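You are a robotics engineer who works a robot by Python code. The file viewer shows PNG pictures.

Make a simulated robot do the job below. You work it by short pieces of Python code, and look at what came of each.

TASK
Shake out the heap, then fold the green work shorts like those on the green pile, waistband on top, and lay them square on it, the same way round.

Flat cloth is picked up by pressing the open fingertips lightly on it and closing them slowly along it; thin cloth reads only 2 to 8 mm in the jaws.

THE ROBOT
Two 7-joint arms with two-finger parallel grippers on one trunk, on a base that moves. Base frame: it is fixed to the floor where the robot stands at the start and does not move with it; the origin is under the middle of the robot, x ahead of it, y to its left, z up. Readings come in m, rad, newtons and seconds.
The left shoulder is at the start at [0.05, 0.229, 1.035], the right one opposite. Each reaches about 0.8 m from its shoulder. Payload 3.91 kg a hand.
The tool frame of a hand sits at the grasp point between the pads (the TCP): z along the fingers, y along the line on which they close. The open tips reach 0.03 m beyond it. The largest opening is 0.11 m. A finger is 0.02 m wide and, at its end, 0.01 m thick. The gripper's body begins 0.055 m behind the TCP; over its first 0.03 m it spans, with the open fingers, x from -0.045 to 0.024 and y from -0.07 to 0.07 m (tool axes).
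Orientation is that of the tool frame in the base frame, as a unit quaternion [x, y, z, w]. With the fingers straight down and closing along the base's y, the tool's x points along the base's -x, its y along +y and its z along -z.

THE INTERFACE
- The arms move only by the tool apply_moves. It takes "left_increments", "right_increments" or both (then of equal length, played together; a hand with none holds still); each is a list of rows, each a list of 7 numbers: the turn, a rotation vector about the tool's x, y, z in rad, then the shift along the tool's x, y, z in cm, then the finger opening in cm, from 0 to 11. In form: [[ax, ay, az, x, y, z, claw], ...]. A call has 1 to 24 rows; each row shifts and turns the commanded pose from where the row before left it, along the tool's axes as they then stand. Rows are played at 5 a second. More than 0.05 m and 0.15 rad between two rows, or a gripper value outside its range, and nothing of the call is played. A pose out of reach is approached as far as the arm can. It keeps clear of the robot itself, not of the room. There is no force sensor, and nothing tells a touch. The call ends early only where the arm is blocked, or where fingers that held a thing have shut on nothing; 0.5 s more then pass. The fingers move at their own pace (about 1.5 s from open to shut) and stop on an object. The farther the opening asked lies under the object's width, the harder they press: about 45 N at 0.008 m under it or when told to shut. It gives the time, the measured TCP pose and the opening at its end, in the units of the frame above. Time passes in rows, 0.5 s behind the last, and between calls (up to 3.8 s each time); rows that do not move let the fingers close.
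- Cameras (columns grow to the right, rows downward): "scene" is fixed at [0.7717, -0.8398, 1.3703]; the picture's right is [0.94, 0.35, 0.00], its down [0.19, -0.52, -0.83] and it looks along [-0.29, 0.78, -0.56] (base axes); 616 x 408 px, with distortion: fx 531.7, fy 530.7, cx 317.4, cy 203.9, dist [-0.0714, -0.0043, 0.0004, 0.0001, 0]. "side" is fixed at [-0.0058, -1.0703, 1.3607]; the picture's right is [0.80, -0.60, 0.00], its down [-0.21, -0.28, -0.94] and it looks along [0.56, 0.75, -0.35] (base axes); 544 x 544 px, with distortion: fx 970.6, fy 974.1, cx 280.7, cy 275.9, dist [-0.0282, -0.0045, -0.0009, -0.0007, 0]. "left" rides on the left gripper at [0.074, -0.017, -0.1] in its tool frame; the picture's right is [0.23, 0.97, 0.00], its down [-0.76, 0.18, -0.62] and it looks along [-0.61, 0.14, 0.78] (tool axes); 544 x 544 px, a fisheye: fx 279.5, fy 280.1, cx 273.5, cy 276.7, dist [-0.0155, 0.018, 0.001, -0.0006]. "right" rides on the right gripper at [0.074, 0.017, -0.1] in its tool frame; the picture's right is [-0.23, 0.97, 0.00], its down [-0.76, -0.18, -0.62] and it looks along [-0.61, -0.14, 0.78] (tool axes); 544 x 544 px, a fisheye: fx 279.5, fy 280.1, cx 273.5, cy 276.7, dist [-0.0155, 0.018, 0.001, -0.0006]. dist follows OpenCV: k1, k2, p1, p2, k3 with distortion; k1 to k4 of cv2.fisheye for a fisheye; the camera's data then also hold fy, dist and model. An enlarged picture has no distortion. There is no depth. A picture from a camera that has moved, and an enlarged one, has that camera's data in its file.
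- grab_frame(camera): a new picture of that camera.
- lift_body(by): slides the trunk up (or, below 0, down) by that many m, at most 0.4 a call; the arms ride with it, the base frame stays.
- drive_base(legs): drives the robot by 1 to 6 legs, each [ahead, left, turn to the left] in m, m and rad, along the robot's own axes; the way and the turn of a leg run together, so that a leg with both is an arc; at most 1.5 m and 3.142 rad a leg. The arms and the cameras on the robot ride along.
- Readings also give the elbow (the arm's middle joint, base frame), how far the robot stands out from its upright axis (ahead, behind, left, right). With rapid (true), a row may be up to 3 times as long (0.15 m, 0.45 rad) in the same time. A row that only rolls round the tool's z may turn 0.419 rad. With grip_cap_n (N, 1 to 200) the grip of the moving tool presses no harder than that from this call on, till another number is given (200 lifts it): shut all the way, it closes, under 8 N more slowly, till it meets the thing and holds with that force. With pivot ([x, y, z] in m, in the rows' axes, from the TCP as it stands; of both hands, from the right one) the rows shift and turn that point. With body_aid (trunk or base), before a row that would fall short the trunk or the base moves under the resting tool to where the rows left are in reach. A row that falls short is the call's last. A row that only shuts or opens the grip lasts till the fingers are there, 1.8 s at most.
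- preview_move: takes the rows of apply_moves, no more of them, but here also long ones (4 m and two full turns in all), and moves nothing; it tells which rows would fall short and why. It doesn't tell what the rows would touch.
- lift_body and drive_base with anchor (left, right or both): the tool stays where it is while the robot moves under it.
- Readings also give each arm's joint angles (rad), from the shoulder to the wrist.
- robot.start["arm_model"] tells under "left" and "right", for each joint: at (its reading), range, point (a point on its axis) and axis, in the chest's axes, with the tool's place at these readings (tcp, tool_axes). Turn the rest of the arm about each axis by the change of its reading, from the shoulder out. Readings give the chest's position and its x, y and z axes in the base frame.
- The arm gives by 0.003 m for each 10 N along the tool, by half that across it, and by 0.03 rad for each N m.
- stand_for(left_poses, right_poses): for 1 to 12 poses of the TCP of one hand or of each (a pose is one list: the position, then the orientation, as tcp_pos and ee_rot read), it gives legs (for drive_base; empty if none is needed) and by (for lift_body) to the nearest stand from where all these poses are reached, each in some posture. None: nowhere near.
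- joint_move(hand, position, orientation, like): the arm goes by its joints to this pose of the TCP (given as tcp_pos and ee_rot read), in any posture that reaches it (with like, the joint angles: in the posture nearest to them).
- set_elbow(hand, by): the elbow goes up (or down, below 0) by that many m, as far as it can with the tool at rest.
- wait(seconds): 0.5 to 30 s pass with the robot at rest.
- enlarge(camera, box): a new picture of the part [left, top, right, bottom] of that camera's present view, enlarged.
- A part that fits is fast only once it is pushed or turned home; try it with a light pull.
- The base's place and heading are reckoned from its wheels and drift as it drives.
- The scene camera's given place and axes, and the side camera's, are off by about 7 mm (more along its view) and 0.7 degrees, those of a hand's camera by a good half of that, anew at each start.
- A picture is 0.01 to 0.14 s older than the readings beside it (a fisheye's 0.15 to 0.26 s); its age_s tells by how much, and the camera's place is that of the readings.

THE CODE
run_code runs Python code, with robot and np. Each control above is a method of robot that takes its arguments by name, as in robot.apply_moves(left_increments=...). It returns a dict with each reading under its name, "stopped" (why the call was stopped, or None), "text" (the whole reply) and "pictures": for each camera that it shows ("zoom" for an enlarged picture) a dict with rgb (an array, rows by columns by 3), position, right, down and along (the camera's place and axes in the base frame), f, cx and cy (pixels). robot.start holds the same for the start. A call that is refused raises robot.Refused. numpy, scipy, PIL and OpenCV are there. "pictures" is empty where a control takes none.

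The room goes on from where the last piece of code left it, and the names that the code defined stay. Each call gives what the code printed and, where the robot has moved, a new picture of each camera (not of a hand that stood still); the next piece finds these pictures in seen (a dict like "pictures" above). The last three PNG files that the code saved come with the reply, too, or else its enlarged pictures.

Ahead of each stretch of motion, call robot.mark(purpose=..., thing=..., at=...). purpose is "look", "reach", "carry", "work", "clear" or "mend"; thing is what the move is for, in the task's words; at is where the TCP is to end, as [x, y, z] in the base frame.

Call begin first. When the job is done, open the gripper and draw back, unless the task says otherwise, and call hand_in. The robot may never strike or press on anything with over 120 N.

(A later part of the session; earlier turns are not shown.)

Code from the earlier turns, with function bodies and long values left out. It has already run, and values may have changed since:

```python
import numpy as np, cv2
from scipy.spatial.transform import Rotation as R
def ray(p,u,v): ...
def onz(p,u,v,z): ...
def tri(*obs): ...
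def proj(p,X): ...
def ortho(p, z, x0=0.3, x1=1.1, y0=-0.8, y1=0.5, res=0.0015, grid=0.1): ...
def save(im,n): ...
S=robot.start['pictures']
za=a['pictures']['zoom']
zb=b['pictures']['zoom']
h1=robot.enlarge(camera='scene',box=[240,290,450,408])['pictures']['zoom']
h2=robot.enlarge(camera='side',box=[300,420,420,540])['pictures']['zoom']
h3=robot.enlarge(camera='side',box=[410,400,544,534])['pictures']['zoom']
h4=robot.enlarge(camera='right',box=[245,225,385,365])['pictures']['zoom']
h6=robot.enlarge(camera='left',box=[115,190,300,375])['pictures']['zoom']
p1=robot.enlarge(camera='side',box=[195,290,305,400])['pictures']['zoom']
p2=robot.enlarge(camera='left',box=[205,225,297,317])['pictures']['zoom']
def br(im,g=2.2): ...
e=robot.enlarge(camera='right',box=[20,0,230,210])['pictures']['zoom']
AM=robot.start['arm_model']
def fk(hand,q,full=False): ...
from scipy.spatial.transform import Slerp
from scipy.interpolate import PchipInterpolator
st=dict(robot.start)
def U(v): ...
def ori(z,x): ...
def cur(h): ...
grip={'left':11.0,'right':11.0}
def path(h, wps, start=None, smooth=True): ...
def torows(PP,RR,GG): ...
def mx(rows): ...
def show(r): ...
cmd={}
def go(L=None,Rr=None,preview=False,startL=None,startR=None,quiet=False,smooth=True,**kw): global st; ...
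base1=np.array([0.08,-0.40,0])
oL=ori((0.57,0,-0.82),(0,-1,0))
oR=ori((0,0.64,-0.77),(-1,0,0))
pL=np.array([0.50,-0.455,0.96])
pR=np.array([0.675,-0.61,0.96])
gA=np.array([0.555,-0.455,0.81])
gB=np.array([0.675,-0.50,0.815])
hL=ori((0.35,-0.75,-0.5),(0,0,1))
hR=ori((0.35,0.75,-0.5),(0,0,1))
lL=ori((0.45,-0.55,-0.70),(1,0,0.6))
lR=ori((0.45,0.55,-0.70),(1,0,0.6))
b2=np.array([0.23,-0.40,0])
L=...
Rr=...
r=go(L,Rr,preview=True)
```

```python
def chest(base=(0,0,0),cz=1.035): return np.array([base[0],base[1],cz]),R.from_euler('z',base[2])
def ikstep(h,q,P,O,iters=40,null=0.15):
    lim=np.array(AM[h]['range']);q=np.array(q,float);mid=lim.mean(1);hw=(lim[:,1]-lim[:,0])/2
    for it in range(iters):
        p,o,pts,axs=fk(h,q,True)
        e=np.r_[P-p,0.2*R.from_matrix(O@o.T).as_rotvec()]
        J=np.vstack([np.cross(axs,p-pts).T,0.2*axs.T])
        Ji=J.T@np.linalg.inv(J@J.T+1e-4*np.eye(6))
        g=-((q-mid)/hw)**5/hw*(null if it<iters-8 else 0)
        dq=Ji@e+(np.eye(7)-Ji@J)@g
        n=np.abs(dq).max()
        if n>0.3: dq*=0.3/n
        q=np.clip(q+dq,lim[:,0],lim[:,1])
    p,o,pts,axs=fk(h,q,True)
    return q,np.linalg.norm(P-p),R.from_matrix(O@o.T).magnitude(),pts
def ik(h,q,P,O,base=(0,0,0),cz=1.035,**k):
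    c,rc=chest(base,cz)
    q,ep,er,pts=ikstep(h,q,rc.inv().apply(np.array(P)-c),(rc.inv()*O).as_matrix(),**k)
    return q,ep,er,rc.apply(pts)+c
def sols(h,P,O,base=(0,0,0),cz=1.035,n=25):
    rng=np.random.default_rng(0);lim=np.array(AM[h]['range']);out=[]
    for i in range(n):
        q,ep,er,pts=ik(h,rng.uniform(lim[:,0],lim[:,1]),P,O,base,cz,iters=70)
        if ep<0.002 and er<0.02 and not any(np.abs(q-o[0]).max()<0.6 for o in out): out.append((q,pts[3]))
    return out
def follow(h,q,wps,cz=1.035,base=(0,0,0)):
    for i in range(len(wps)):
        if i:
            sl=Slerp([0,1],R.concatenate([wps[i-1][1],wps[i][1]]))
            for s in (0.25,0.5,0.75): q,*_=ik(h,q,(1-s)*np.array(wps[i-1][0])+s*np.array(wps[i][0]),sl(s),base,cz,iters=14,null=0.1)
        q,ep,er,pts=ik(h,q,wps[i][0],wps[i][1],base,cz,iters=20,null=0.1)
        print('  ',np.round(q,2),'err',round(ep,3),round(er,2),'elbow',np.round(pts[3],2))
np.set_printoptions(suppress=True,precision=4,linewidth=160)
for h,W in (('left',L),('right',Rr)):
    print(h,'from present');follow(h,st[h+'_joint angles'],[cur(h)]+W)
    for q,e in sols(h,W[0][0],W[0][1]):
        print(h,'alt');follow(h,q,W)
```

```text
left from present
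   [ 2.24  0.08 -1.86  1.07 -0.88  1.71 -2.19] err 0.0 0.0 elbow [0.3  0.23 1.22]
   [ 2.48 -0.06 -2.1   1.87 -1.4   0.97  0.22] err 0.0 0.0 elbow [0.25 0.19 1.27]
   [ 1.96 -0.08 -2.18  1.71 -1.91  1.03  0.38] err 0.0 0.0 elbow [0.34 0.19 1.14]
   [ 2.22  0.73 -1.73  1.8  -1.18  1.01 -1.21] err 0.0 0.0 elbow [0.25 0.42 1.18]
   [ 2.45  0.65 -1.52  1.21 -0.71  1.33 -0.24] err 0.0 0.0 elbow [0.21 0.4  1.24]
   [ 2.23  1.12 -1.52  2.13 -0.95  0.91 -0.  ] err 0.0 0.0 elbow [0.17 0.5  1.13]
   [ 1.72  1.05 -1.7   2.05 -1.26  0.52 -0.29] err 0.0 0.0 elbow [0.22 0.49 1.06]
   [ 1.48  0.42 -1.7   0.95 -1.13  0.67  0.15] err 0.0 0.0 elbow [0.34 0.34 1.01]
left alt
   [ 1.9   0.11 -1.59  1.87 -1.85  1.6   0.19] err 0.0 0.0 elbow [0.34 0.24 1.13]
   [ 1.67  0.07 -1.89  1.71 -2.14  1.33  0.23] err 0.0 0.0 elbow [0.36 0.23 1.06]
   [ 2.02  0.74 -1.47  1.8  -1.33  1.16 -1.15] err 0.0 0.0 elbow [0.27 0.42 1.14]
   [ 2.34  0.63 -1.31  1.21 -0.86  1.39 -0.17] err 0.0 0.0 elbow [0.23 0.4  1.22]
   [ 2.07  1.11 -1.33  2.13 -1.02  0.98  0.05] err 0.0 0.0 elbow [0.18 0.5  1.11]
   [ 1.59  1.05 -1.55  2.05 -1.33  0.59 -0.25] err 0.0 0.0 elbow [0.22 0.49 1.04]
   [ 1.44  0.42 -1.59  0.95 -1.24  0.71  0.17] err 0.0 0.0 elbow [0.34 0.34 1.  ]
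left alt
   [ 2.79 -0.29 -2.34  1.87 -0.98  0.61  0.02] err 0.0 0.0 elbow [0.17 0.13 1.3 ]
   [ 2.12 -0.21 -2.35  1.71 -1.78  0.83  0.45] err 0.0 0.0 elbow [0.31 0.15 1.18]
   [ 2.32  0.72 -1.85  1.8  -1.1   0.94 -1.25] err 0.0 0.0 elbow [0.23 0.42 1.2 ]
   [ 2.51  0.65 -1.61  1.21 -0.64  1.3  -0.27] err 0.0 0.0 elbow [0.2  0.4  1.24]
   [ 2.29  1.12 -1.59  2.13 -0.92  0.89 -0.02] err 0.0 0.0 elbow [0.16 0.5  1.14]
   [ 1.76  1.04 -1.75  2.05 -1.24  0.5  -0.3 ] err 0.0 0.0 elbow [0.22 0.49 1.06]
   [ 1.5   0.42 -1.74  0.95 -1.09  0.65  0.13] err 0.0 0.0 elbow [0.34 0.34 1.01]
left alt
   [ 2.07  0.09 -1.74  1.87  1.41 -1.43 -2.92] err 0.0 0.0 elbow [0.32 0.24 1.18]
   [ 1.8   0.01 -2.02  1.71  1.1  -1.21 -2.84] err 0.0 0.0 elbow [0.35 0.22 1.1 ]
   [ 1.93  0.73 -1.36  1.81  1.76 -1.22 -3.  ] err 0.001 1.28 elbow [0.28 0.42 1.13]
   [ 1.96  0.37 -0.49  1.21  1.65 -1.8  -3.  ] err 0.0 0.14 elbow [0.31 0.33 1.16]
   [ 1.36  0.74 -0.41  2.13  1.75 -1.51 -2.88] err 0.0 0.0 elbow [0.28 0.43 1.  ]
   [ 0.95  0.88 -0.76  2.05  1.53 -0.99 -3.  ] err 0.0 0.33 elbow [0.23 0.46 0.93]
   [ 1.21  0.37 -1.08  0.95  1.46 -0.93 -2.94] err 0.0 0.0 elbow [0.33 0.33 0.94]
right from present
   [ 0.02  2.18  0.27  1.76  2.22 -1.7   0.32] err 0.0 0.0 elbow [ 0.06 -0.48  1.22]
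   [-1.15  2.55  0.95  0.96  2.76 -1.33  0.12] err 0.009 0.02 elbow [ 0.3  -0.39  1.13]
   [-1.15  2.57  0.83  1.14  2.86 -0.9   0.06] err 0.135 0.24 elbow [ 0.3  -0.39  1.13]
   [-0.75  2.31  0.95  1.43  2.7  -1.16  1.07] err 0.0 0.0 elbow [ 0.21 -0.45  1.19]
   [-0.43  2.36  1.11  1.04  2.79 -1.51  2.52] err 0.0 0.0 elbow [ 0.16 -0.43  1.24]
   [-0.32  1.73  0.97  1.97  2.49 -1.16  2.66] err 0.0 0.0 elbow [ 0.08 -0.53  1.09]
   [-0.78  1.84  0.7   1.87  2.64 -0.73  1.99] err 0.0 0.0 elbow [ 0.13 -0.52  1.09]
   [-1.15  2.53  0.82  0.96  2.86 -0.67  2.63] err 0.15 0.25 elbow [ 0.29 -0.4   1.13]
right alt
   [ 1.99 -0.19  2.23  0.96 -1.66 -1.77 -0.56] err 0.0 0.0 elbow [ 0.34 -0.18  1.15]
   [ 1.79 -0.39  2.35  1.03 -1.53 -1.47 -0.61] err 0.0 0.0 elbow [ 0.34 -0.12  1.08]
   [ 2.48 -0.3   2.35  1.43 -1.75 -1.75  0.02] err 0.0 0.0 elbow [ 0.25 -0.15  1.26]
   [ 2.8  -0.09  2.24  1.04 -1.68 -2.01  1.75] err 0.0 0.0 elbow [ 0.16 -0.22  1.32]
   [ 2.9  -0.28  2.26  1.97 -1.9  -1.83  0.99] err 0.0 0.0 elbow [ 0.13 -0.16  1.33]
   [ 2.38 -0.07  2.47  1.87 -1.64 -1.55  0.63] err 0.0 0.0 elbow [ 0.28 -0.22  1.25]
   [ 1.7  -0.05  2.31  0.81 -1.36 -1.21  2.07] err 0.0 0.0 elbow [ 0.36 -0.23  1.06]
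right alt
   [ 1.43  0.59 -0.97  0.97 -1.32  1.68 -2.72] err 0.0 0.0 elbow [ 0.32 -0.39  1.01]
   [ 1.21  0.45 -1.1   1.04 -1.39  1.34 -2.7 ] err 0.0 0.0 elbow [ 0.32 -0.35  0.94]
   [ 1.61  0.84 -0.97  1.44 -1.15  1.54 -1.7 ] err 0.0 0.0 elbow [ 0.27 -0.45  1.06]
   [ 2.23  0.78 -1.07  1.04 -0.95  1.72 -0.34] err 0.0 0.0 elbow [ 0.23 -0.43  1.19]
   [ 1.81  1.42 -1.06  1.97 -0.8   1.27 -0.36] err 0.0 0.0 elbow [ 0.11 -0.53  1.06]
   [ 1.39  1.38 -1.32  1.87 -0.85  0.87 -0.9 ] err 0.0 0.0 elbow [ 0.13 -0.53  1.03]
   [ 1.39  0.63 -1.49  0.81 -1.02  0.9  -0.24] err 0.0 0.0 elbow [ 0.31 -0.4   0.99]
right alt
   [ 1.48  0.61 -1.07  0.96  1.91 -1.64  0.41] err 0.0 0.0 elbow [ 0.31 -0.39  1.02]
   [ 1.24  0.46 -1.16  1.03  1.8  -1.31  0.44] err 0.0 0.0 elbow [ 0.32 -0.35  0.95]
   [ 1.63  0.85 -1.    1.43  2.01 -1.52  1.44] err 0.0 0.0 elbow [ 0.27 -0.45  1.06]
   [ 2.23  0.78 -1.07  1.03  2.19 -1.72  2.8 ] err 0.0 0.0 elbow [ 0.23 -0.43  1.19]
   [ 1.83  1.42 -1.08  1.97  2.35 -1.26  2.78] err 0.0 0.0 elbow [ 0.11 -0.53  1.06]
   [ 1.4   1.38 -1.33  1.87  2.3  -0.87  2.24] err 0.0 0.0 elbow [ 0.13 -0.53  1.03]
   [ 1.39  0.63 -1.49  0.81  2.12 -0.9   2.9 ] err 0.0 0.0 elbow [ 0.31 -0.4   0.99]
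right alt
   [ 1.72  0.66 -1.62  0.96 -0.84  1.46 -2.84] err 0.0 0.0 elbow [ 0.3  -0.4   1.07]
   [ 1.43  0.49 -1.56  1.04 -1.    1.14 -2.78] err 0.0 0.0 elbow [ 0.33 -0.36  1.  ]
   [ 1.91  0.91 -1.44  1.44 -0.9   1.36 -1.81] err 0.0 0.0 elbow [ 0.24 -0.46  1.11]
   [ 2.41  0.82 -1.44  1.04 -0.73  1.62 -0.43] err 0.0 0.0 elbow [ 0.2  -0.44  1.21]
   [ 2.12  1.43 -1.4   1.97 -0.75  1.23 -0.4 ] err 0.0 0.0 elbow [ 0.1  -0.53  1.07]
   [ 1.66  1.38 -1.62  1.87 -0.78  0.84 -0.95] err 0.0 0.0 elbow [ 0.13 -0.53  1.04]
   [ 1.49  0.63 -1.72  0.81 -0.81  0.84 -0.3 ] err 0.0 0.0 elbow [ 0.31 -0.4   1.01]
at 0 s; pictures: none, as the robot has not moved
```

```python
def jm(h,P,O,like=None):
    kw={} if like is None else {'like':[float(x) for x in like]}
    r=robot.joint_move(hand=h,position=[float(x) for x in P],orientation=[float(x) for x in O.as_quat()],**kw);st.update(r);cmd[h]=(np.array(P),O);show(r);return r
pR=np.array([0.665,-0.63,1.02]);pL=np.array([0.51,-0.45,0.99])
q,ep,er,pts=ik('right',[1.72,0.66,-1.62,0.96,-0.84,1.46,-2.84],pR-base1,oR,null=0.0);print(q,ep,er)
robot.mark(purpose='reach',thing='waistband corner of the green work shorts',at=[float(x) for x in pR])
r=jm('right',pR-base1,oR,q)
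```

```text
[ 1.8251  0.6714 -1.6014  0.9219 -0.8217  1.5818 -2.8042] 3.5652682413747997e-16 7.477351965898975e-16
stopped None
time 5.9
left_tcp_pos [0.4816, 0.0039, 1.0882]
left_opening 0.11
left_joint angles [2.255, 0.073, -1.888, 1.079, -0.859, 1.698, -2.201]
left_elbow [0.295, 0.2329, 1.2279]
right_tcp_pos [0.5847, -0.2304, 1.0195]
right_opening 0.11
right_joint angles [1.791, 0.672, -1.532, 0.92, -0.871, 1.602, -2.789]
right_elbow [0.2991, -0.406, 1.0932]
robot x, y, heading [0.0029, -0.0001, 0.004]
chest position [-0.0, -0.0001, 1.0366]
at 6 s; pictures: scene, right, side
```

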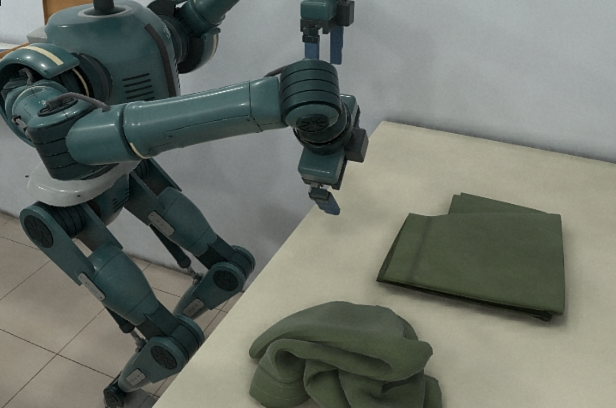

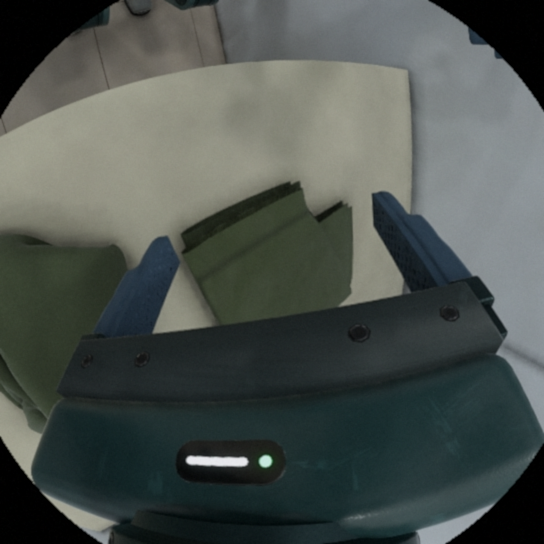

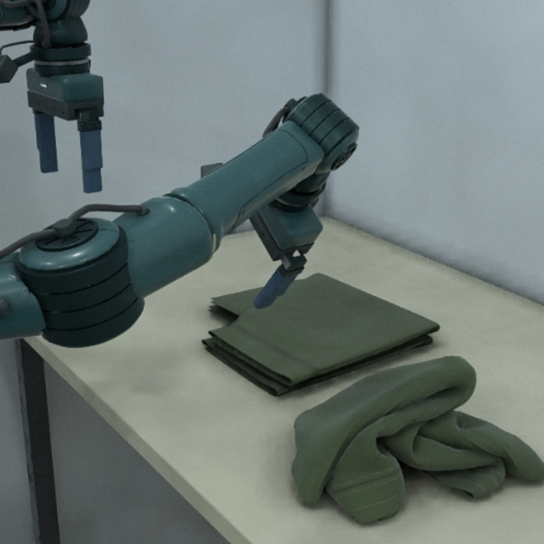

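```python
pileR=seen['right'];pileRz=robot.enlarge(camera='right',box=[170,160,370,360])['pictures']['zoom']
robot.mark(purpose='reach',thing='heap (green work shorts)',at=[0.665,-0.63,1.02])
r=robot.drive_base(legs=[[0.075,-0.40,0.0]]);st.update(r);show(r)
```

```text
stopped None
time 10.1
left_tcp_pos [0.5558, -0.3994, 1.0881]
left_opening 0.11
left_joint angles [2.255, 0.073, -1.888, 1.079, -0.859, 1.7, -2.201]
left_elbow [0.368, -0.1718, 1.228]
right_tcp_pos [0.6603, -0.6331, 1.0201]
right_opening 0.11
right_joint angles [1.791, 0.668, -1.531, 0.916, -0.871, 1.604, -2.789]
right_elbow [0.375, -0.81, 1.093]
robot x, y, heading [0.0779, -0.4042, 0.004]
chest position [0.0742, -0.4057, 1.0364]
at 10 s; pictures: scene, right, left, side, 021_zoom.png
```

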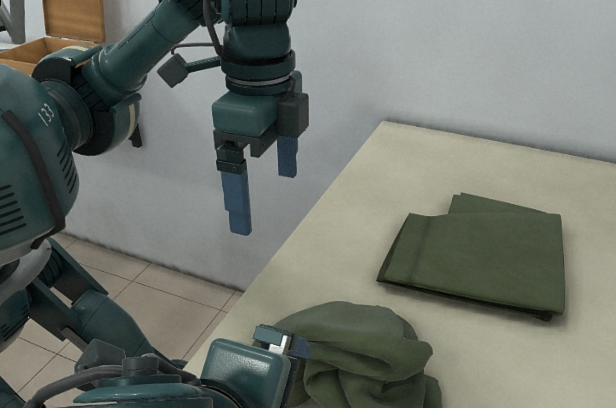

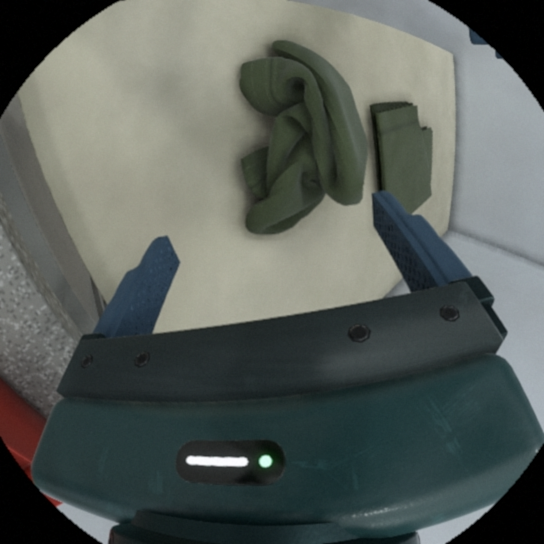

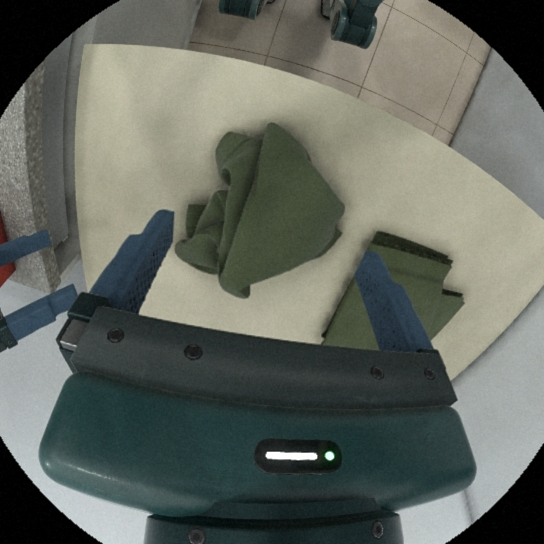

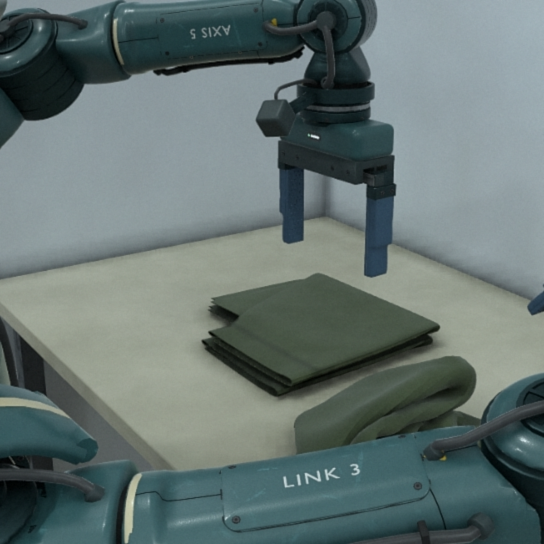

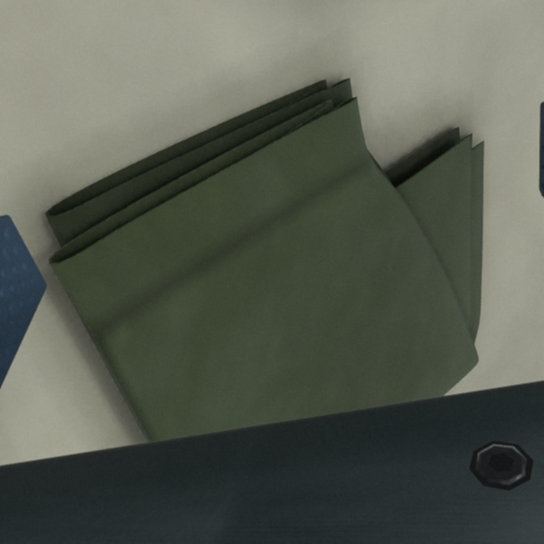

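```python
V1=dict(seen)
k1=robot.enlarge(camera='right',box=[225,30,335,140])['pictures']['zoom']
k2=robot.enlarge(camera='right',box=[220,120,330,230])['pictures']['zoom']
k3=robot.enlarge(camera='left',box=[160,115,310,265])['pictures']['zoom']
save(br(k1['rgb'],1.7),'k1.png');save(br(k2['rgb'],1.7),'k2.png');save(br(k3['rgb'],1.7),'k3.png')
```

```text
at 10 s; pictures: k1.png, k2.png, k3.png
```

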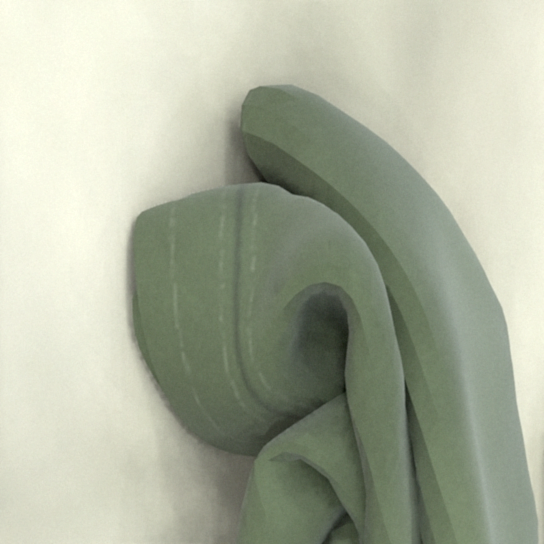

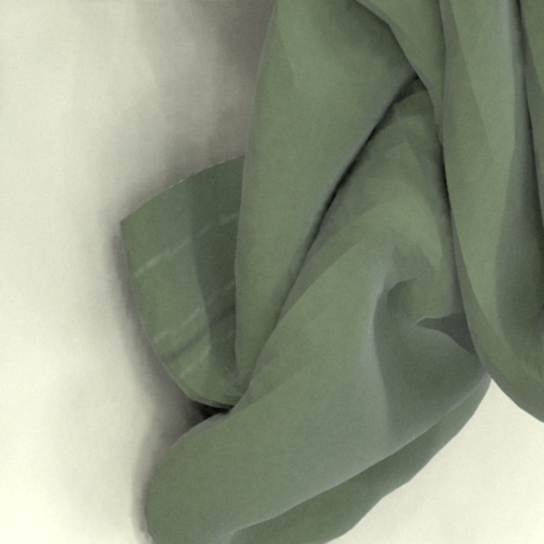

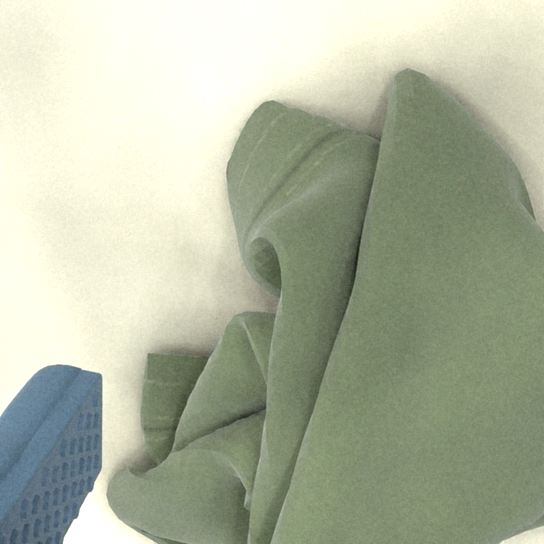

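```python
print('B corner',tri((k2,120,222),(k3,148,354)),tri((k2,120,222),(k3,148,354),(h4,40,353)),tri((k2,120,222),(k3,148,354),(h3,257,395)))
print('B seam@line',tri((k2,168,365),(k3,146,432)))
print('A corner',tri((k1,138,214),(k3,270,101)),tri((k1,138,214),(k3,270,101),(h4,62,154)),tri((k1,138,214),(k3,270,101),(h2,255,467),(h1,31,340)))
print('A seam@line',tri((k1,241,184),(k3,342,128)))
print('leg tip',tri((k1,262,87),(k3,408,70)))
print('table corner R',tri((V1['left'],84,44),(S['right'],111,236)))
print('table corner L',tri((pileR,408,69),(S['left'],477,227)),tri((pileR,408,69),(S['left'],477,227),(V1['right'],454,53)))
print('pile wb R', tri((pileRz,51,260),(h6,43,135)))
print('pile wb L', tri((pileRz,356,98),(h6,363,198)),'hem',tri((pileRz,471,134),(p2,445,411)),tri((pileRz,483,141),(p2,492,443)),'low hem',tri((pileRz,459,127),(p2,469,383)))
print('low wb R', tri((pileRz,47,213),(h6,73,105)))
```

```text
B corner (array([ 0.6691, -0.505 ,  0.8023]), [0.0055, 0.0055]) (array([ 0.6654, -0.5106,  0.81  ]), [0.0036, 0.0101, 0.008]) (array([ 0.6685, -0.5039,  0.8005]), [0.0046, 0.0066, 0.0028])
B seam@line (array([ 0.712 , -0.5037,  0.8037]), [0.0054, 0.0054])
A corner (array([ 0.5472, -0.4622,  0.7994]), [0.0061, 0.0061]) (array([ 0.5458, -0.467 ,  0.8028]), [0.0036, 0.0098, 0.0075]) (array([ 0.5455, -0.4635,  0.7946]), [0.0046, 0.0087, 0.0043, 0.0085])
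A seam@line (array([ 0.5469, -0.4305,  0.8201]), [0.0053, 0.0053])
leg tip (array([ 0.5225, -0.4094,  0.815 ]), [0.0049, 0.0049])
table corner R (array([ 0.4313, -0.7348,  0.7688]), [0.0076, 0.0076])
table corner L (array([0.5024, 0.4069, 0.7977]), [0.0036, 0.0036]) (array([0.503 , 0.4007, 0.8035]), [0.0058, 0.0021, 0.0037])
pile wb R (array([ 0.6657, -0.2202,  0.8071]), [0.0065, 0.0065])
pile wb L (array([ 0.6653, -0.0232,  0.8142]), [0.004, 0.004]) hem (array([0.7339, 0.0773, 0.8123]), [0.0034, 0.0034]) (array([0.7495, 0.0972, 0.8063]), [0.0033, 0.0033]) low hem (array([0.7358, 0.0863, 0.7944]), [0.0035, 0.0035])
low wb R (array([ 0.6507, -0.2081,  0.7912]), [0.0064, 0.0064])
at 10 s; pictures: none, as the robot has not moved
```

```python
def tips(h,s=None,op=None):
    s=s or st;p=np.array(s[h+'_tcp_pos']);r=R.from_quat(s[h+'_ee_rot']);o=(op if op is not None else s[h+'_opening'])/2
    return p+r.apply([[x,sy*(o+t),0.03] for sy in (-1,1) for t in (0,0.01) for x in (-0.01,0.01)])
def dots(p,X,im=None,col=(255,0,0),r=2):
    im=(p['rgb'] if im is None else im).copy()
    for i,(u,v) in enumerate(proj(p,X)):
        if abs(u)<5000 and abs(v)<5000:
            cv2.circle(im,(int(round(u)),int(round(v))),r,col,-1);cv2.putText(im,str(i),(int(u)+3,int(v)-3),0,0.4,col,1)
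    return im
st1=dict(st)
def zoom(cam,box): return robot.enlarge(camera=cam,box=[int(x) for x in box])['pictures']['zoom']
fz={}
fz['l1']=zoom('left',[125,190,205,270]);fz['l2']=zoom('left',[335,230,415,310]);fz['r1']=zoom('right',[120,215,200,295]);fz['r2']=zoom('right',[350,170,430,250])
fz['s']=zoom('scene',[200,155,330,245]);fz['d']=zoom('side',[270,185,400,315])
save(np.vstack([np.hstack([dots(fz[k],tips('left'),br(fz[k]['rgb'],1.5)) for k in('l1','l2')]),np.hstack([dots(fz[k],tips('right'),br(fz[k]['rgb'],1.5)) for k in('r1','r2')])]),'f1.png')
save(dots(fz['s'],tips('left'),br(fz['s']['rgb'],1.3)),'f2.png');save(dots(fz['d'],tips('left'),br(fz['d']['rgb'],1.3)),'f3.png')
for k in fz: print(k,np.round(proj(fz[k],tips('right' if k[0]=='r' else 'left'))).tolist())
```

```text
l1 [[354.0, 302.0], [354.0, 111.0], [248.0, 282.0], [239.0, 86.0], [1392.0, 507.0], [1475.0, 352.0], [1477.0, 524.0], [1566.0, 371.0]]
l2 [[-965.0, 41.0], [-965.0, -163.0], [-1078.0, 19.0], [-1088.0, -190.0], [146.0, 261.0], [235.0, 94.0], [236.0, 278.0], [332.0, 115.0]]
r1 [[473.0, 360.0], [388.0, 202.0], [387.0, 377.0], [296.0, 222.0], [1530.0, 151.0], [1530.0, -44.0], [1637.0, 129.0], [1647.0, -69.0]]
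r2 [[-844.0, 617.0], [-922.0, 471.0], [-923.0, 633.0], [-1007.0, 490.0], [132.0, 424.0], [132.0, 244.0], [231.0, 404.0], [240.0, 221.0]]
s [[279.0, 311.0], [197.0, 293.0], [259.0, 336.0], [177.0, 318.0], [462.0, 73.0], [390.0, 60.0], [476.0, 55.0], [405.0, 42.0]]
d [[455.0, 350.0], [386.0, 369.0], [486.0, 363.0], [417.0, 382.0], [143.0, 223.0], [76.0, 239.0], [117.0, 213.0], [51.0, 228.0]]
at 10 s; pictures: f1.png, f2.png, f3.png
```

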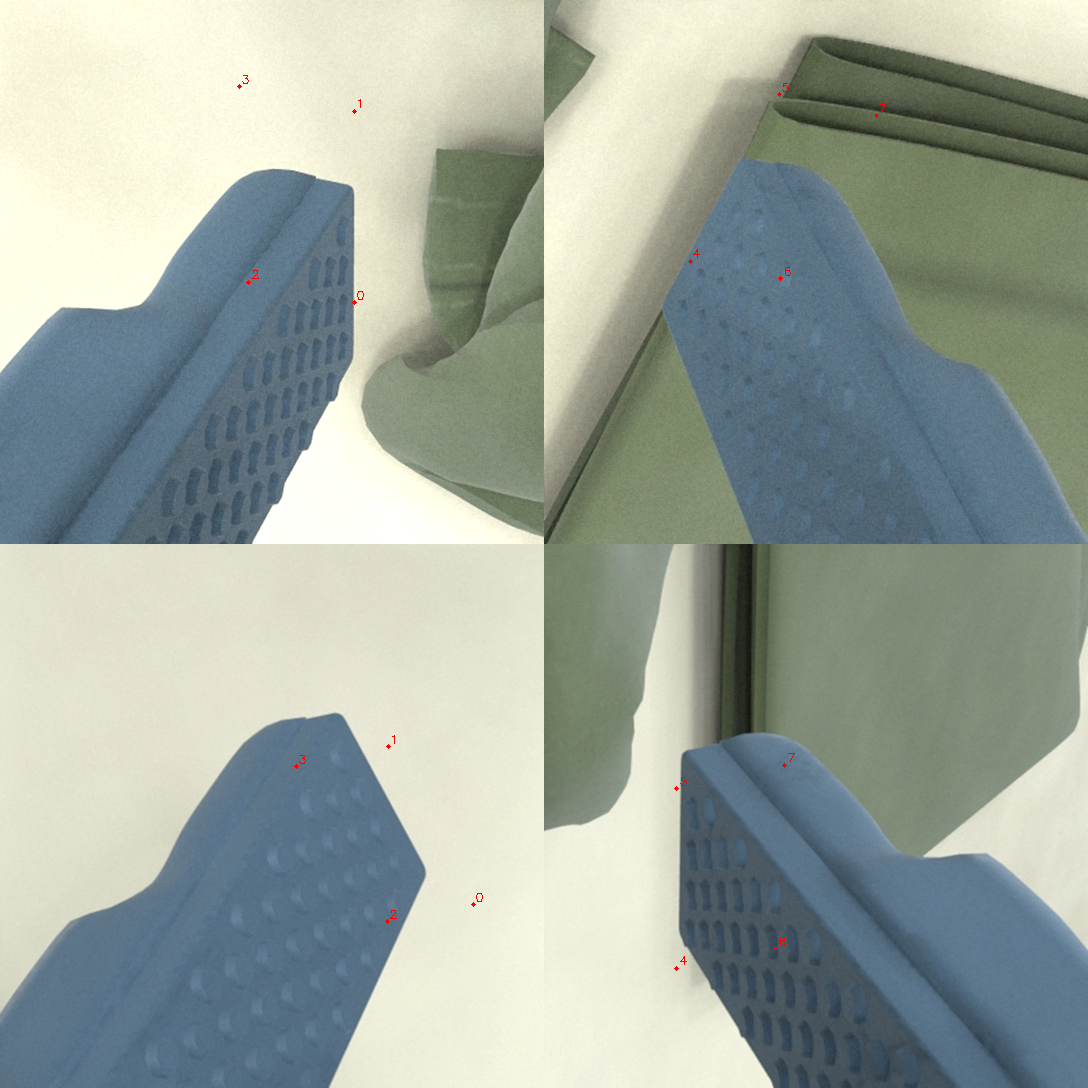

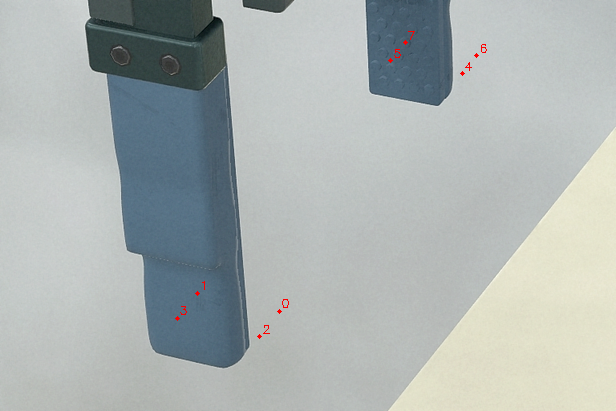

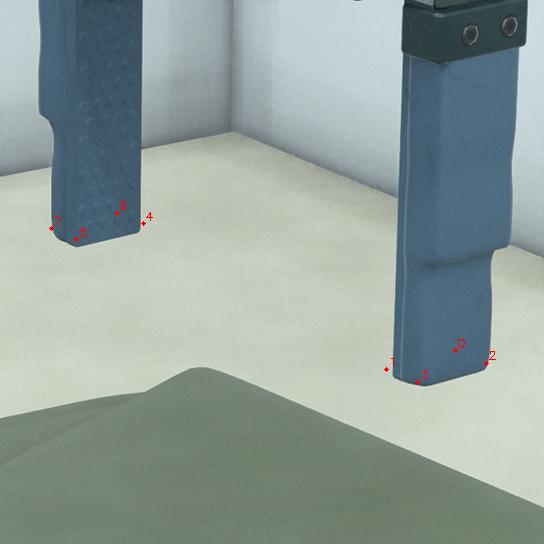

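```python
from scipy.optimize import least_squares
CAL={c:np.zeros(6) for c in('scene','side','left','right')}
def corr(p,c,cal=None,off=None):
    x=(cal if cal is not None else CAL)[c]
    M=np.stack([p['right'],p['down'],p['along']],1);M=R.from_matrix(M).as_matrix()
    M2=M@R.from_rotvec(x[:3]).as_matrix();q=dict(p)
    q['position']=np.array(p['position'])+M@x[3:]+(0 if off is None else off);q['right'],q['down'],q['along']=M2.T
    return q
def pads(h,s):
    p=np.array(s[h+'_tcp_pos']);r=R.from_quat(s[h+'_ee_rot'])
    return {0:p+r.apply([-0.009,-0.055,0.03]),1:p+r.apply([0.009,-0.055,0.03]),4:p+r.apply([-0.009,0.055,0.03]),5:p+r.apply([0.009,0.055,0.03])}
PL=pads('left',st1);PR=pads('right',st1)
# known: (cam,pic,u,v,X,posture of X or None if rigid with cam)
known=[('left',fz['l1'],354,360,PL[0],None),('left',fz['l1'],354,186,PL[1],None),('left',fz['l2'],118,308,PL[4],None),('left',fz['l2'],198,158,PL[5],None),
('right',fz['r1'],427,329,PR[0],None),('right',fz['r1'],341,168,PR[1],None),('right',fz['r2'],136,391,PR[4],None),('right',fz['r2'],138,208,PR[5],None),
('scene',fz['s'],249,348,PL[0],'L1'),('scene',fz['s'],439,106,PL[4],'L1'),('scene',fz['s'],370,93,PL[5],'L1'),
('side',fz['d'],394,378,PL[1],'L1'),('side',fz['d'],140,232,PL[4],'L1'),('side',fz['d'],77,247,PL[5],'L1')]
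sc=lambda p,u,v:('scene',p,u,v,None);sd=lambda p,u,v:('side',p,u,v,None)
feat={
'wbR':[sc(za,84,259),sd(zb,213,366),('right',pileRz,51,260,'R1'),('left',h6,43,135,'L0'),('left',fz['l2'],228,102,'L1')],
'wbL':[sc(za,146,103),sd(p1,66,207),('right',pileRz,356,98,'R1'),('left',p2,161,180,'L0')],
'lowR':[sc(za,67,264),sd(zb,182,390),('right',pileRz,47,213,'R1'),('left',h6,73,105,'L0'),('left',fz['l2'],270,38,'L1')],
'hem1':[sc(za,249,60),sd(p1,77,59),('right',pileRz,471,134,'R1'),('left',p2,445,411,'L0')],
'hem2':[sc(za,269,54),sd(p1,77,40),('right',pileRz,483,141,'R1'),('left',p2,492,443,'L0')],
'foldR':[sc(za,520,340),sd(zb,521,253)],
'foldL':[sc(za,510,107),sd(zb,268,143),('right',pileRz,478,358,'R1'),('right',fz['r2'],534,182,'R2')],
'B':[('right',k2,120,222,'R2'),('left',k3,148,354,'L1'),sd(h3,257,395),('right',h4,40,353,'R0')],
'A':[('right',k1,138,214,'R2'),('left',k3,270,101,'L1'),sd(h2,255,467),sc(h1,31,340)],
'Aline':[('right',k1,241,184,'R2'),('left',k3,342,128,'L1'),sd(h2,150,328),sc(h1,56,255)],
'Bline':[('right',k2,168,365,'R2'),('left',k3,146,432,'L1')],
'tL':[sc(S['scene'],384,121),('left',S['left'],477,227,'L0'),('right',pileR,408,69,'R1'),('right',V1['right'],454,53,'R2')],
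'tR':[('left',V1['left'],84,44,'L1'),('right',S['right'],111,236,'R0')],
}
posts=['L0','L1','R0','R1','R2'];cams=list(CAL);names=list(feat)
def angres(p,u,v,X):
    o,d=ray(p,u,v);w=U(X-o);return np.cross(d,w)
def unpack(x):
    cal={c:x[6*i:6*i+6] for i,c in enumerate(cams)};of={p:x[24+3*i:27+3*i] for i,p in enumerate(posts)};k=24+3*len(posts)
    return cal,of,{n:x[k+3*i:k+3*i+3] for i,n in enumerate(names)}
def res(x):
    cal,of,X=unpack(x);r=[]
    for c in cams: 
        f=1 if c in('scene','side') else 0.6
        r+=list(cal[c][:3]/(0.009*f))+list(cal[c][3:]/(0.006*f))
    for p in posts: r+=list(of[p]/0.003)
    for c,p,u,v,Xk,po in known: r+=list(angres(corr(p,c,cal),u,v,Xk+(of[po] if po else 0))/(0.003 if po is None else 0.001))
    for n in names:
        for c,p,u,v,po in feat[n]: r+=list(angres(corr(p,c,cal,of[po] if po else None),u,v,X[n])/(0.004 if po else 0.0015))
    r.append((X['tL'][2]-X['tR'][2])/0.001)
    return np.array(r)
x0=np.r_[np.zeros(24+3*len(posts)),np.concatenate([tri(*[(o[1],o[2],o[3]) for o in feat[n]])[0] for n in names])]
sol=least_squares(res,x0,loss='soft_l1',x_scale=0.01)
cal,of,FX=unpack(sol.x);print(sol.cost,len(sol.fun))
for c in cams: print(c,cal[c]);CAL[c]=cal[c].copy()
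print(of)
for n in names: print(n,FX[n],[round(float(np.linalg.norm(angres(corr(p,c,cal,of[po] if po else None),u,v,FX[n])))*1000,1) for c,p,u,v,po in feat[n]])
```

```text
22.006881729259362 226
scene [ 0.0065  0.0038  0.0047  0.0027 -0.0017  0.0024]
side [ 0.0006  0.0056 -0.008  -0.0007 -0.0001 -0.0007]
left [ 0.0032 -0.0026  0.002   0.002  -0.0046 -0.0045]
right [ 0.0036  0.0041 -0.0092  0.0017  0.0027  0.0068]
{'L0': array([ 0.0005, -0.0044,  0.0011]), 'L1': array([ 0.0017, -0.0049,  0.0001]), 'R0': array([ 0.0003,  0.0034, -0.0015]), 'R1': array([-0.0019,  0.0037,  0.0012]), 'R2': array([-0.0008, -0.0004, -0.001 ])}
wbR [ 0.6559 -0.2183  0.8226] [0.4, 1.7, 1.0, 1.0, 2.3]
wbL [ 0.6579 -0.0265  0.8225] [0.8, 0.8, 3.2, 0.9]
lowR [ 0.6426 -0.2069  0.8054] [0.9, 2.2, 0.5, 1.4, 1.3]
hem1 [0.7241 0.0705 0.8197] [1.0, 0.5, 2.2, 2.2]
hem2 [0.7378 0.0895 0.8163] [0.3, 0.8, 2.9, 1.1]
foldR [ 0.9202 -0.21    0.8299] [0.7, 1.2]
foldL [0.9219 0.059  0.8253] [0.4, 0.3, 2.2, 4.4]
B [ 0.6671 -0.5098  0.8058] [1.2, 2.0, 0.6, 2.2]
A [ 0.5471 -0.4658  0.7986] [1.2, 1.0, 0.4, 0.2]
Aline [ 0.5458 -0.4336  0.8176] [2.2, 1.9, 1.8, 0.8]
Bline [ 0.7087 -0.5079  0.8079] [0.8, 1.1]
tL [0.5012 0.4107 0.7945] [1.4, 1.9, 4.2, 3.3]
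tR [ 0.4288 -0.7131  0.7944] [1.1, 1.0]
at 10 s; pictures: none, as the robot has not moved
```

```python
ZT=0.789
def C(c,p=None): return corr(p if p is not None else seen[c],c)
oR=ori((0,0.70,-0.72),(-1,0,0))
oL=ori((0.66,0.10,-0.74),(0,-1,-0.15))
preR=np.array([0.685,-0.555,0.855]);preL=np.array([0.515,-0.457,0.865])
robot.mark(purpose='reach',thing='waistband corners of the green work shorts',at=[float(x) for x in preL])
Lw=[(preL,oL,3.5,14)];Rw=[(preR,oR,3.5,14)]
r=go(Lw,Rw,preview=True)
if r.get('every row is in reach') is not False and 'fall short' not in r['text']: r=go(Lw,Rw)
```

```text
left rows (14, np.float64(0.117), np.float64(1.67))
right rows (14, np.float64(0.006), np.float64(1.32))
every row is in reach
left rows (14, np.float64(0.117), np.float64(1.67))
right rows (14, np.float64(0.006), np.float64(1.32))
left err mm [ 0.  -0.8  0.6] rad 0.001
right err mm [-0.1 -0.1  0. ] rad 0.003
stopped None
time 13.4
left_tcp_pos [0.515, -0.4578, 0.8656]
left_opening 0.0351
left_joint angles [2.295, -0.265, -2.251, 1.836, -1.717, 1.0, 0.464]
left_elbow [0.3528, -0.2719, 1.223]
right_tcp_pos [0.6849, -0.5551, 0.855]
right_opening 0.0351
right_joint angles [1.464, 0.55, -1.517, 0.918, -0.894, 1.274, -2.904]
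right_elbow [0.399, -0.7779, 1.0091]
robot x, y, heading [0.0779, -0.4044, 0.004]
chest position [0.0741, -0.406, 1.0367]
at 13 s; pictures: scene, right, left, side
```

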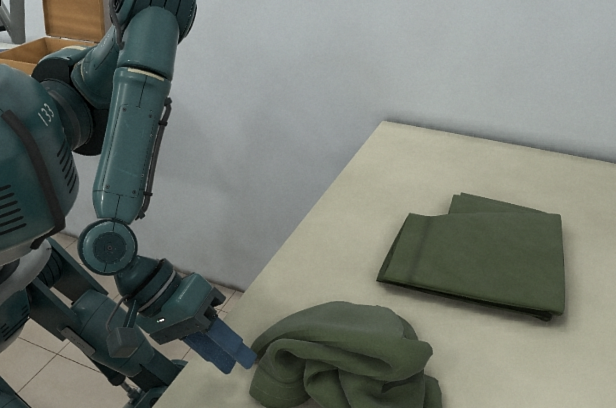

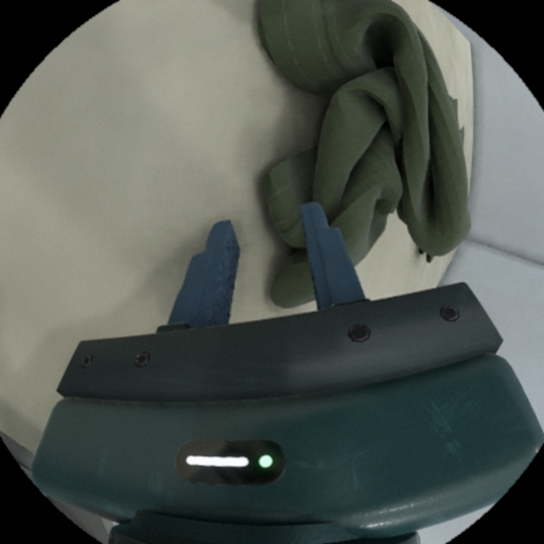

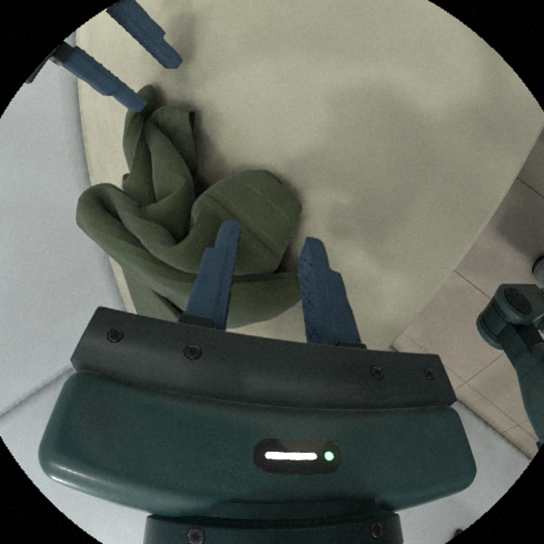

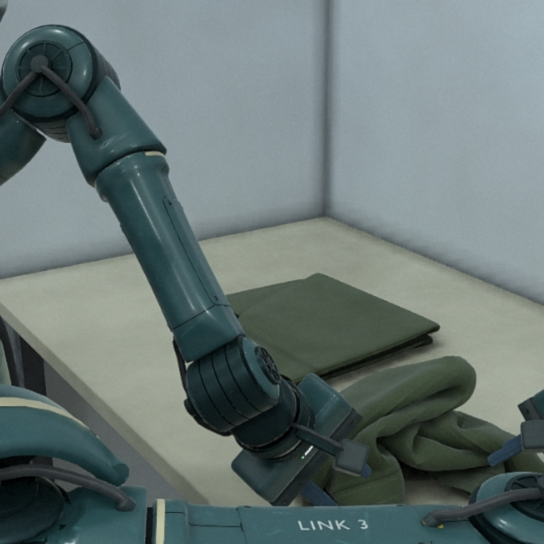

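```python
V2=dict(seen)
m1=zoom('left',[175,150,335,310]);m2=zoom('right',[200,120,380,300]);m3=zoom('left',[90,30,230,170])
PT=np.array([FX['A'],FX['Aline'],FX['B'],FX['Bline']])
save(dots(C('left',m1),PT,br(m1['rgb'],1.8)),'m1.png');save(dots(C('right',m2),PT,br(m2['rgb'],1.8)),'m2.png');save(dots(C('left',m3),np.r_[PT,tips('right')],br(m3['rgb'],1.8)),'m3.png')
```

```text
at 13 s; pictures: m1.png, m2.png, m3.png
```

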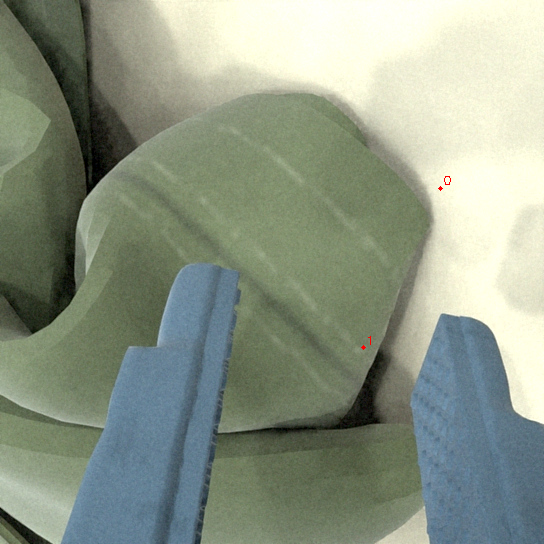

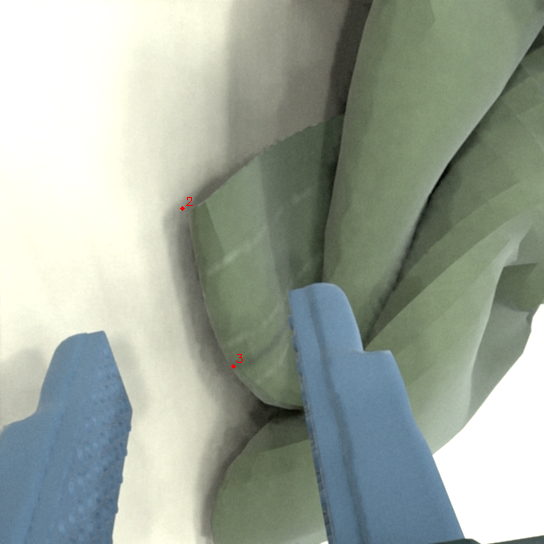

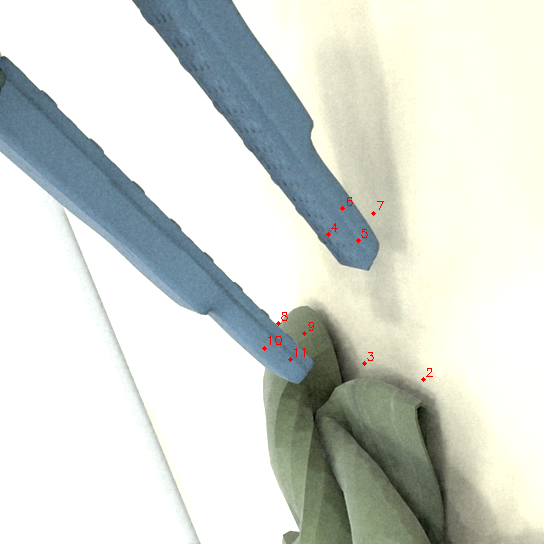

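```python
def tcp_for_lowtip(O,w,xy,zmin):
    # lower finger's inner tip edge centre at xy, lowest tip corner at zmin
    yv=O.apply([0,1,0]);sy=-1 if yv[2]>0 else 1
    inner=O.apply([0,sy*w/2,0.03])
    low=min(O.apply([x,sy*(w/2+t),0.03])[2] for x in(-0.009,0.009) for t in(0,0.008))
    return np.array([xy[0]-inner[0],xy[1]-inner[1],zmin-low])
L1=tcp_for_lowtip(oL,0.035,(0.535,-0.446),ZT+0.002);L2=tcp_for_lowtip(oL,0.030,(0.566,-0.443),ZT+0.002)
R1=tcp_for_lowtip(oR,0.032,(0.686,-0.524),ZT+0.001);R2=tcp_for_lowtip(oR,0.026,(0.686,-0.488),ZT+0.001)
print(L1,L2,R1,R2)
robot.mark(purpose='reach',thing='waistband corners of the green work shorts',at=[float(x) for x in L2])
r=go([(L1,oL,3.5,5),(L2,oL,3.0,5)],[(R1,oR,3.2,5),(R2,oR,2.6,5)])
m1=zoom('left',[190,150,350,310]);m2=zoom('right',[190,130,350,290]);m3=zoom('left',[90,30,250,190])
save(br(m1['rgb'],1.8),'m1.png');save(br(m2['rgb'],1.8),'m2.png');save(br(m3['rgb'],1.8),'m3.png')
```

```text
[ 0.5282 -0.4507  0.8312] [ 0.5574 -0.4475  0.8296] [ 0.686  -0.5334  0.8282] [ 0.686  -0.4996  0.8261]
left rows (10, np.float64(0.0), np.float64(1.02))
right rows (10, np.float64(0.001), np.float64(0.84))
left err mm [-11.1  -2.5   9.4] rad 0.027
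right err mm [  0.7 -11.9  12.9] rad 0.024
stopped None
time 15.9
left_tcp_pos [0.5463, -0.45, 0.839]
left_opening 0.0296
left_joint angles [2.021, -0.113, -2.176, 1.735, -1.906, 1.152, 0.328]
left_elbow [0.4039, -0.227, 1.1602]
right_tcp_pos [0.6867, -0.5115, 0.839]
right_opening 0.026
right_joint angles [1.447, 0.459, -1.538, 0.904, -0.93, 1.196, -2.854]
right_elbow [0.4109, -0.753, 1.0023]
robot x, y, heading [0.0779, -0.4044, 0.004]
chest position [0.0702, -0.4069, 1.0364]
at 16 s; pictures: scene, right, left, side, m1.png, m2.png, m3.png
```

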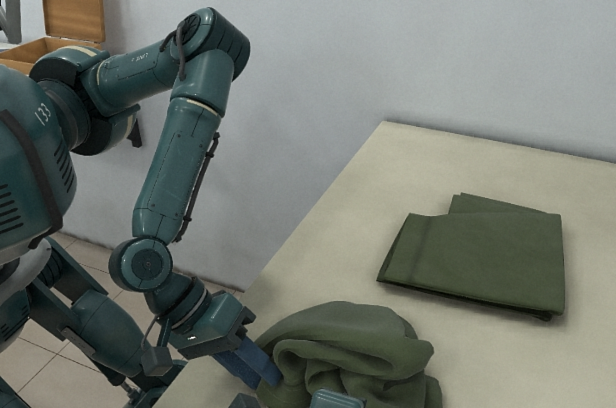

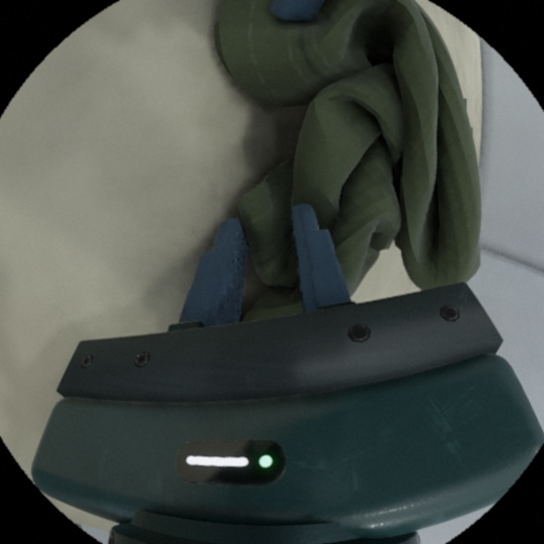

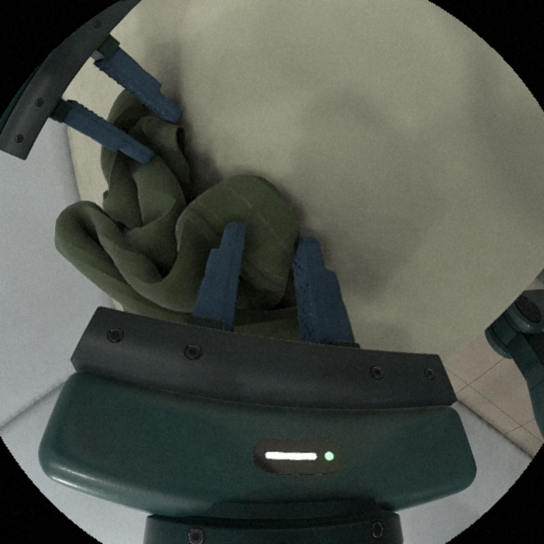

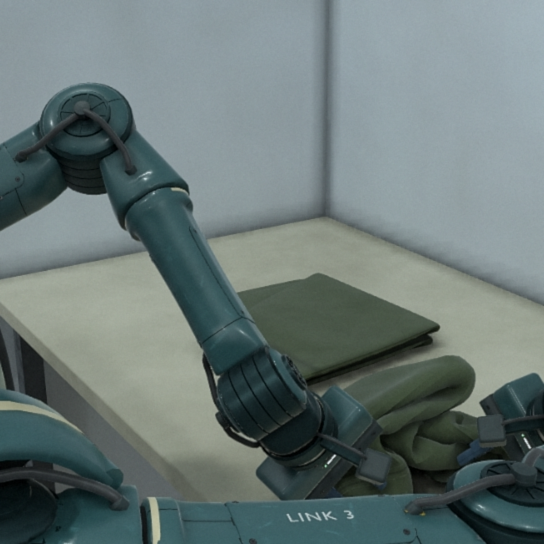

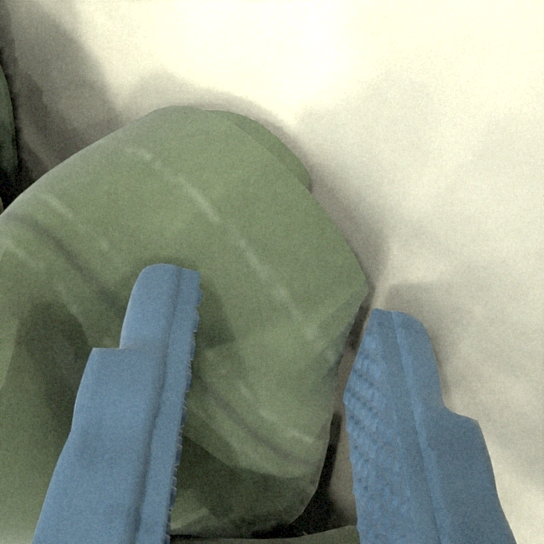

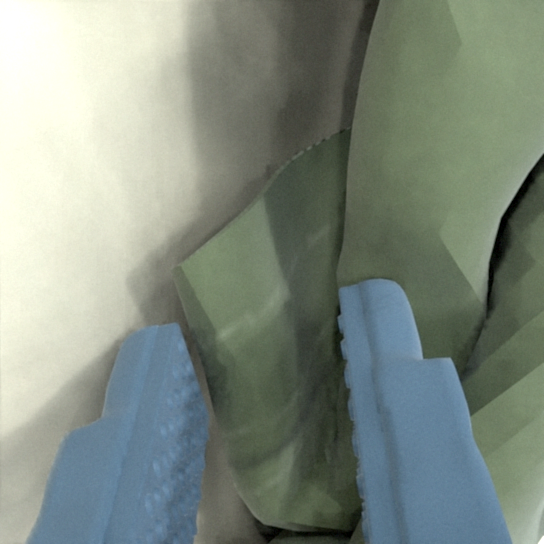

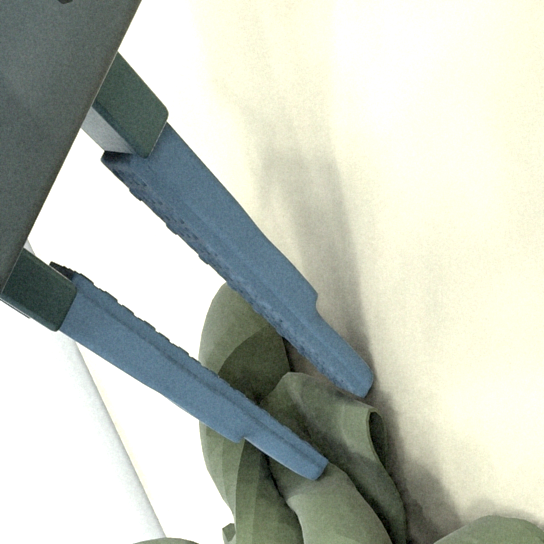

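```python
ZT=0.80
robot.mark(purpose='mend',thing='waistband corners of the green work shorts',at=[0.547,-0.45,0.8395])
pl,_=cur('left');pr,_=cur('right')
r=go([(pl+[0.001,0,0.0005],oL,3.0,2)],[(pr+[0,0.001,0.0005],oR,2.6,2)],startL=cmd['left'],startR=cmd['right'])
n1=zoom('left',[170,150,340,320]);n2=zoom('right',[190,0,370,180]);n3=zoom('scene',[220,320,350,408]);n4=zoom('left',[110,80,230,200]);n5=zoom('right',[200,150,350,300])
save(np.hstack([br(n1['rgb'],1.8),br(n2['rgb'],1.8)]),'m1.png');save(br(n3['rgb'],1.8),'m2.png');save(np.hstack([br(n4['rgb'],1.8),br(n5['rgb'],1.8)]),'m3.png')
```

```text
left rows (2, np.float64(0.0), np.float64(0.72))
right rows (2, np.float64(0.0), np.float64(0.86))
left err mm [ 0.5  0.8 -0.3] rad 0.009
right err mm [ 0.1  0.4 -0.2] rad 0.005
stopped None
time 16.8
left_tcp_pos [0.5478, -0.4492, 0.8392]
left_opening 0.0294
left_joint angles [2.032, -0.122, -2.176, 1.747, -1.92, 1.171, 0.36]
left_elbow [0.4031, -0.229, 1.1613]
right_tcp_pos [0.6868, -0.5101, 0.8393]
right_opening 0.026
right_joint angles [1.445, 0.468, -1.525, 0.916, -0.92, 1.204, -2.859]
right_elbow [0.4101, -0.755, 1.0011]
robot x, y, heading [0.0782, -0.4042, 0.005]
chest position [0.0743, -0.4056, 1.0359]
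at 17 s; pictures: scene, side, m1.png, m2.png, m3.png
```

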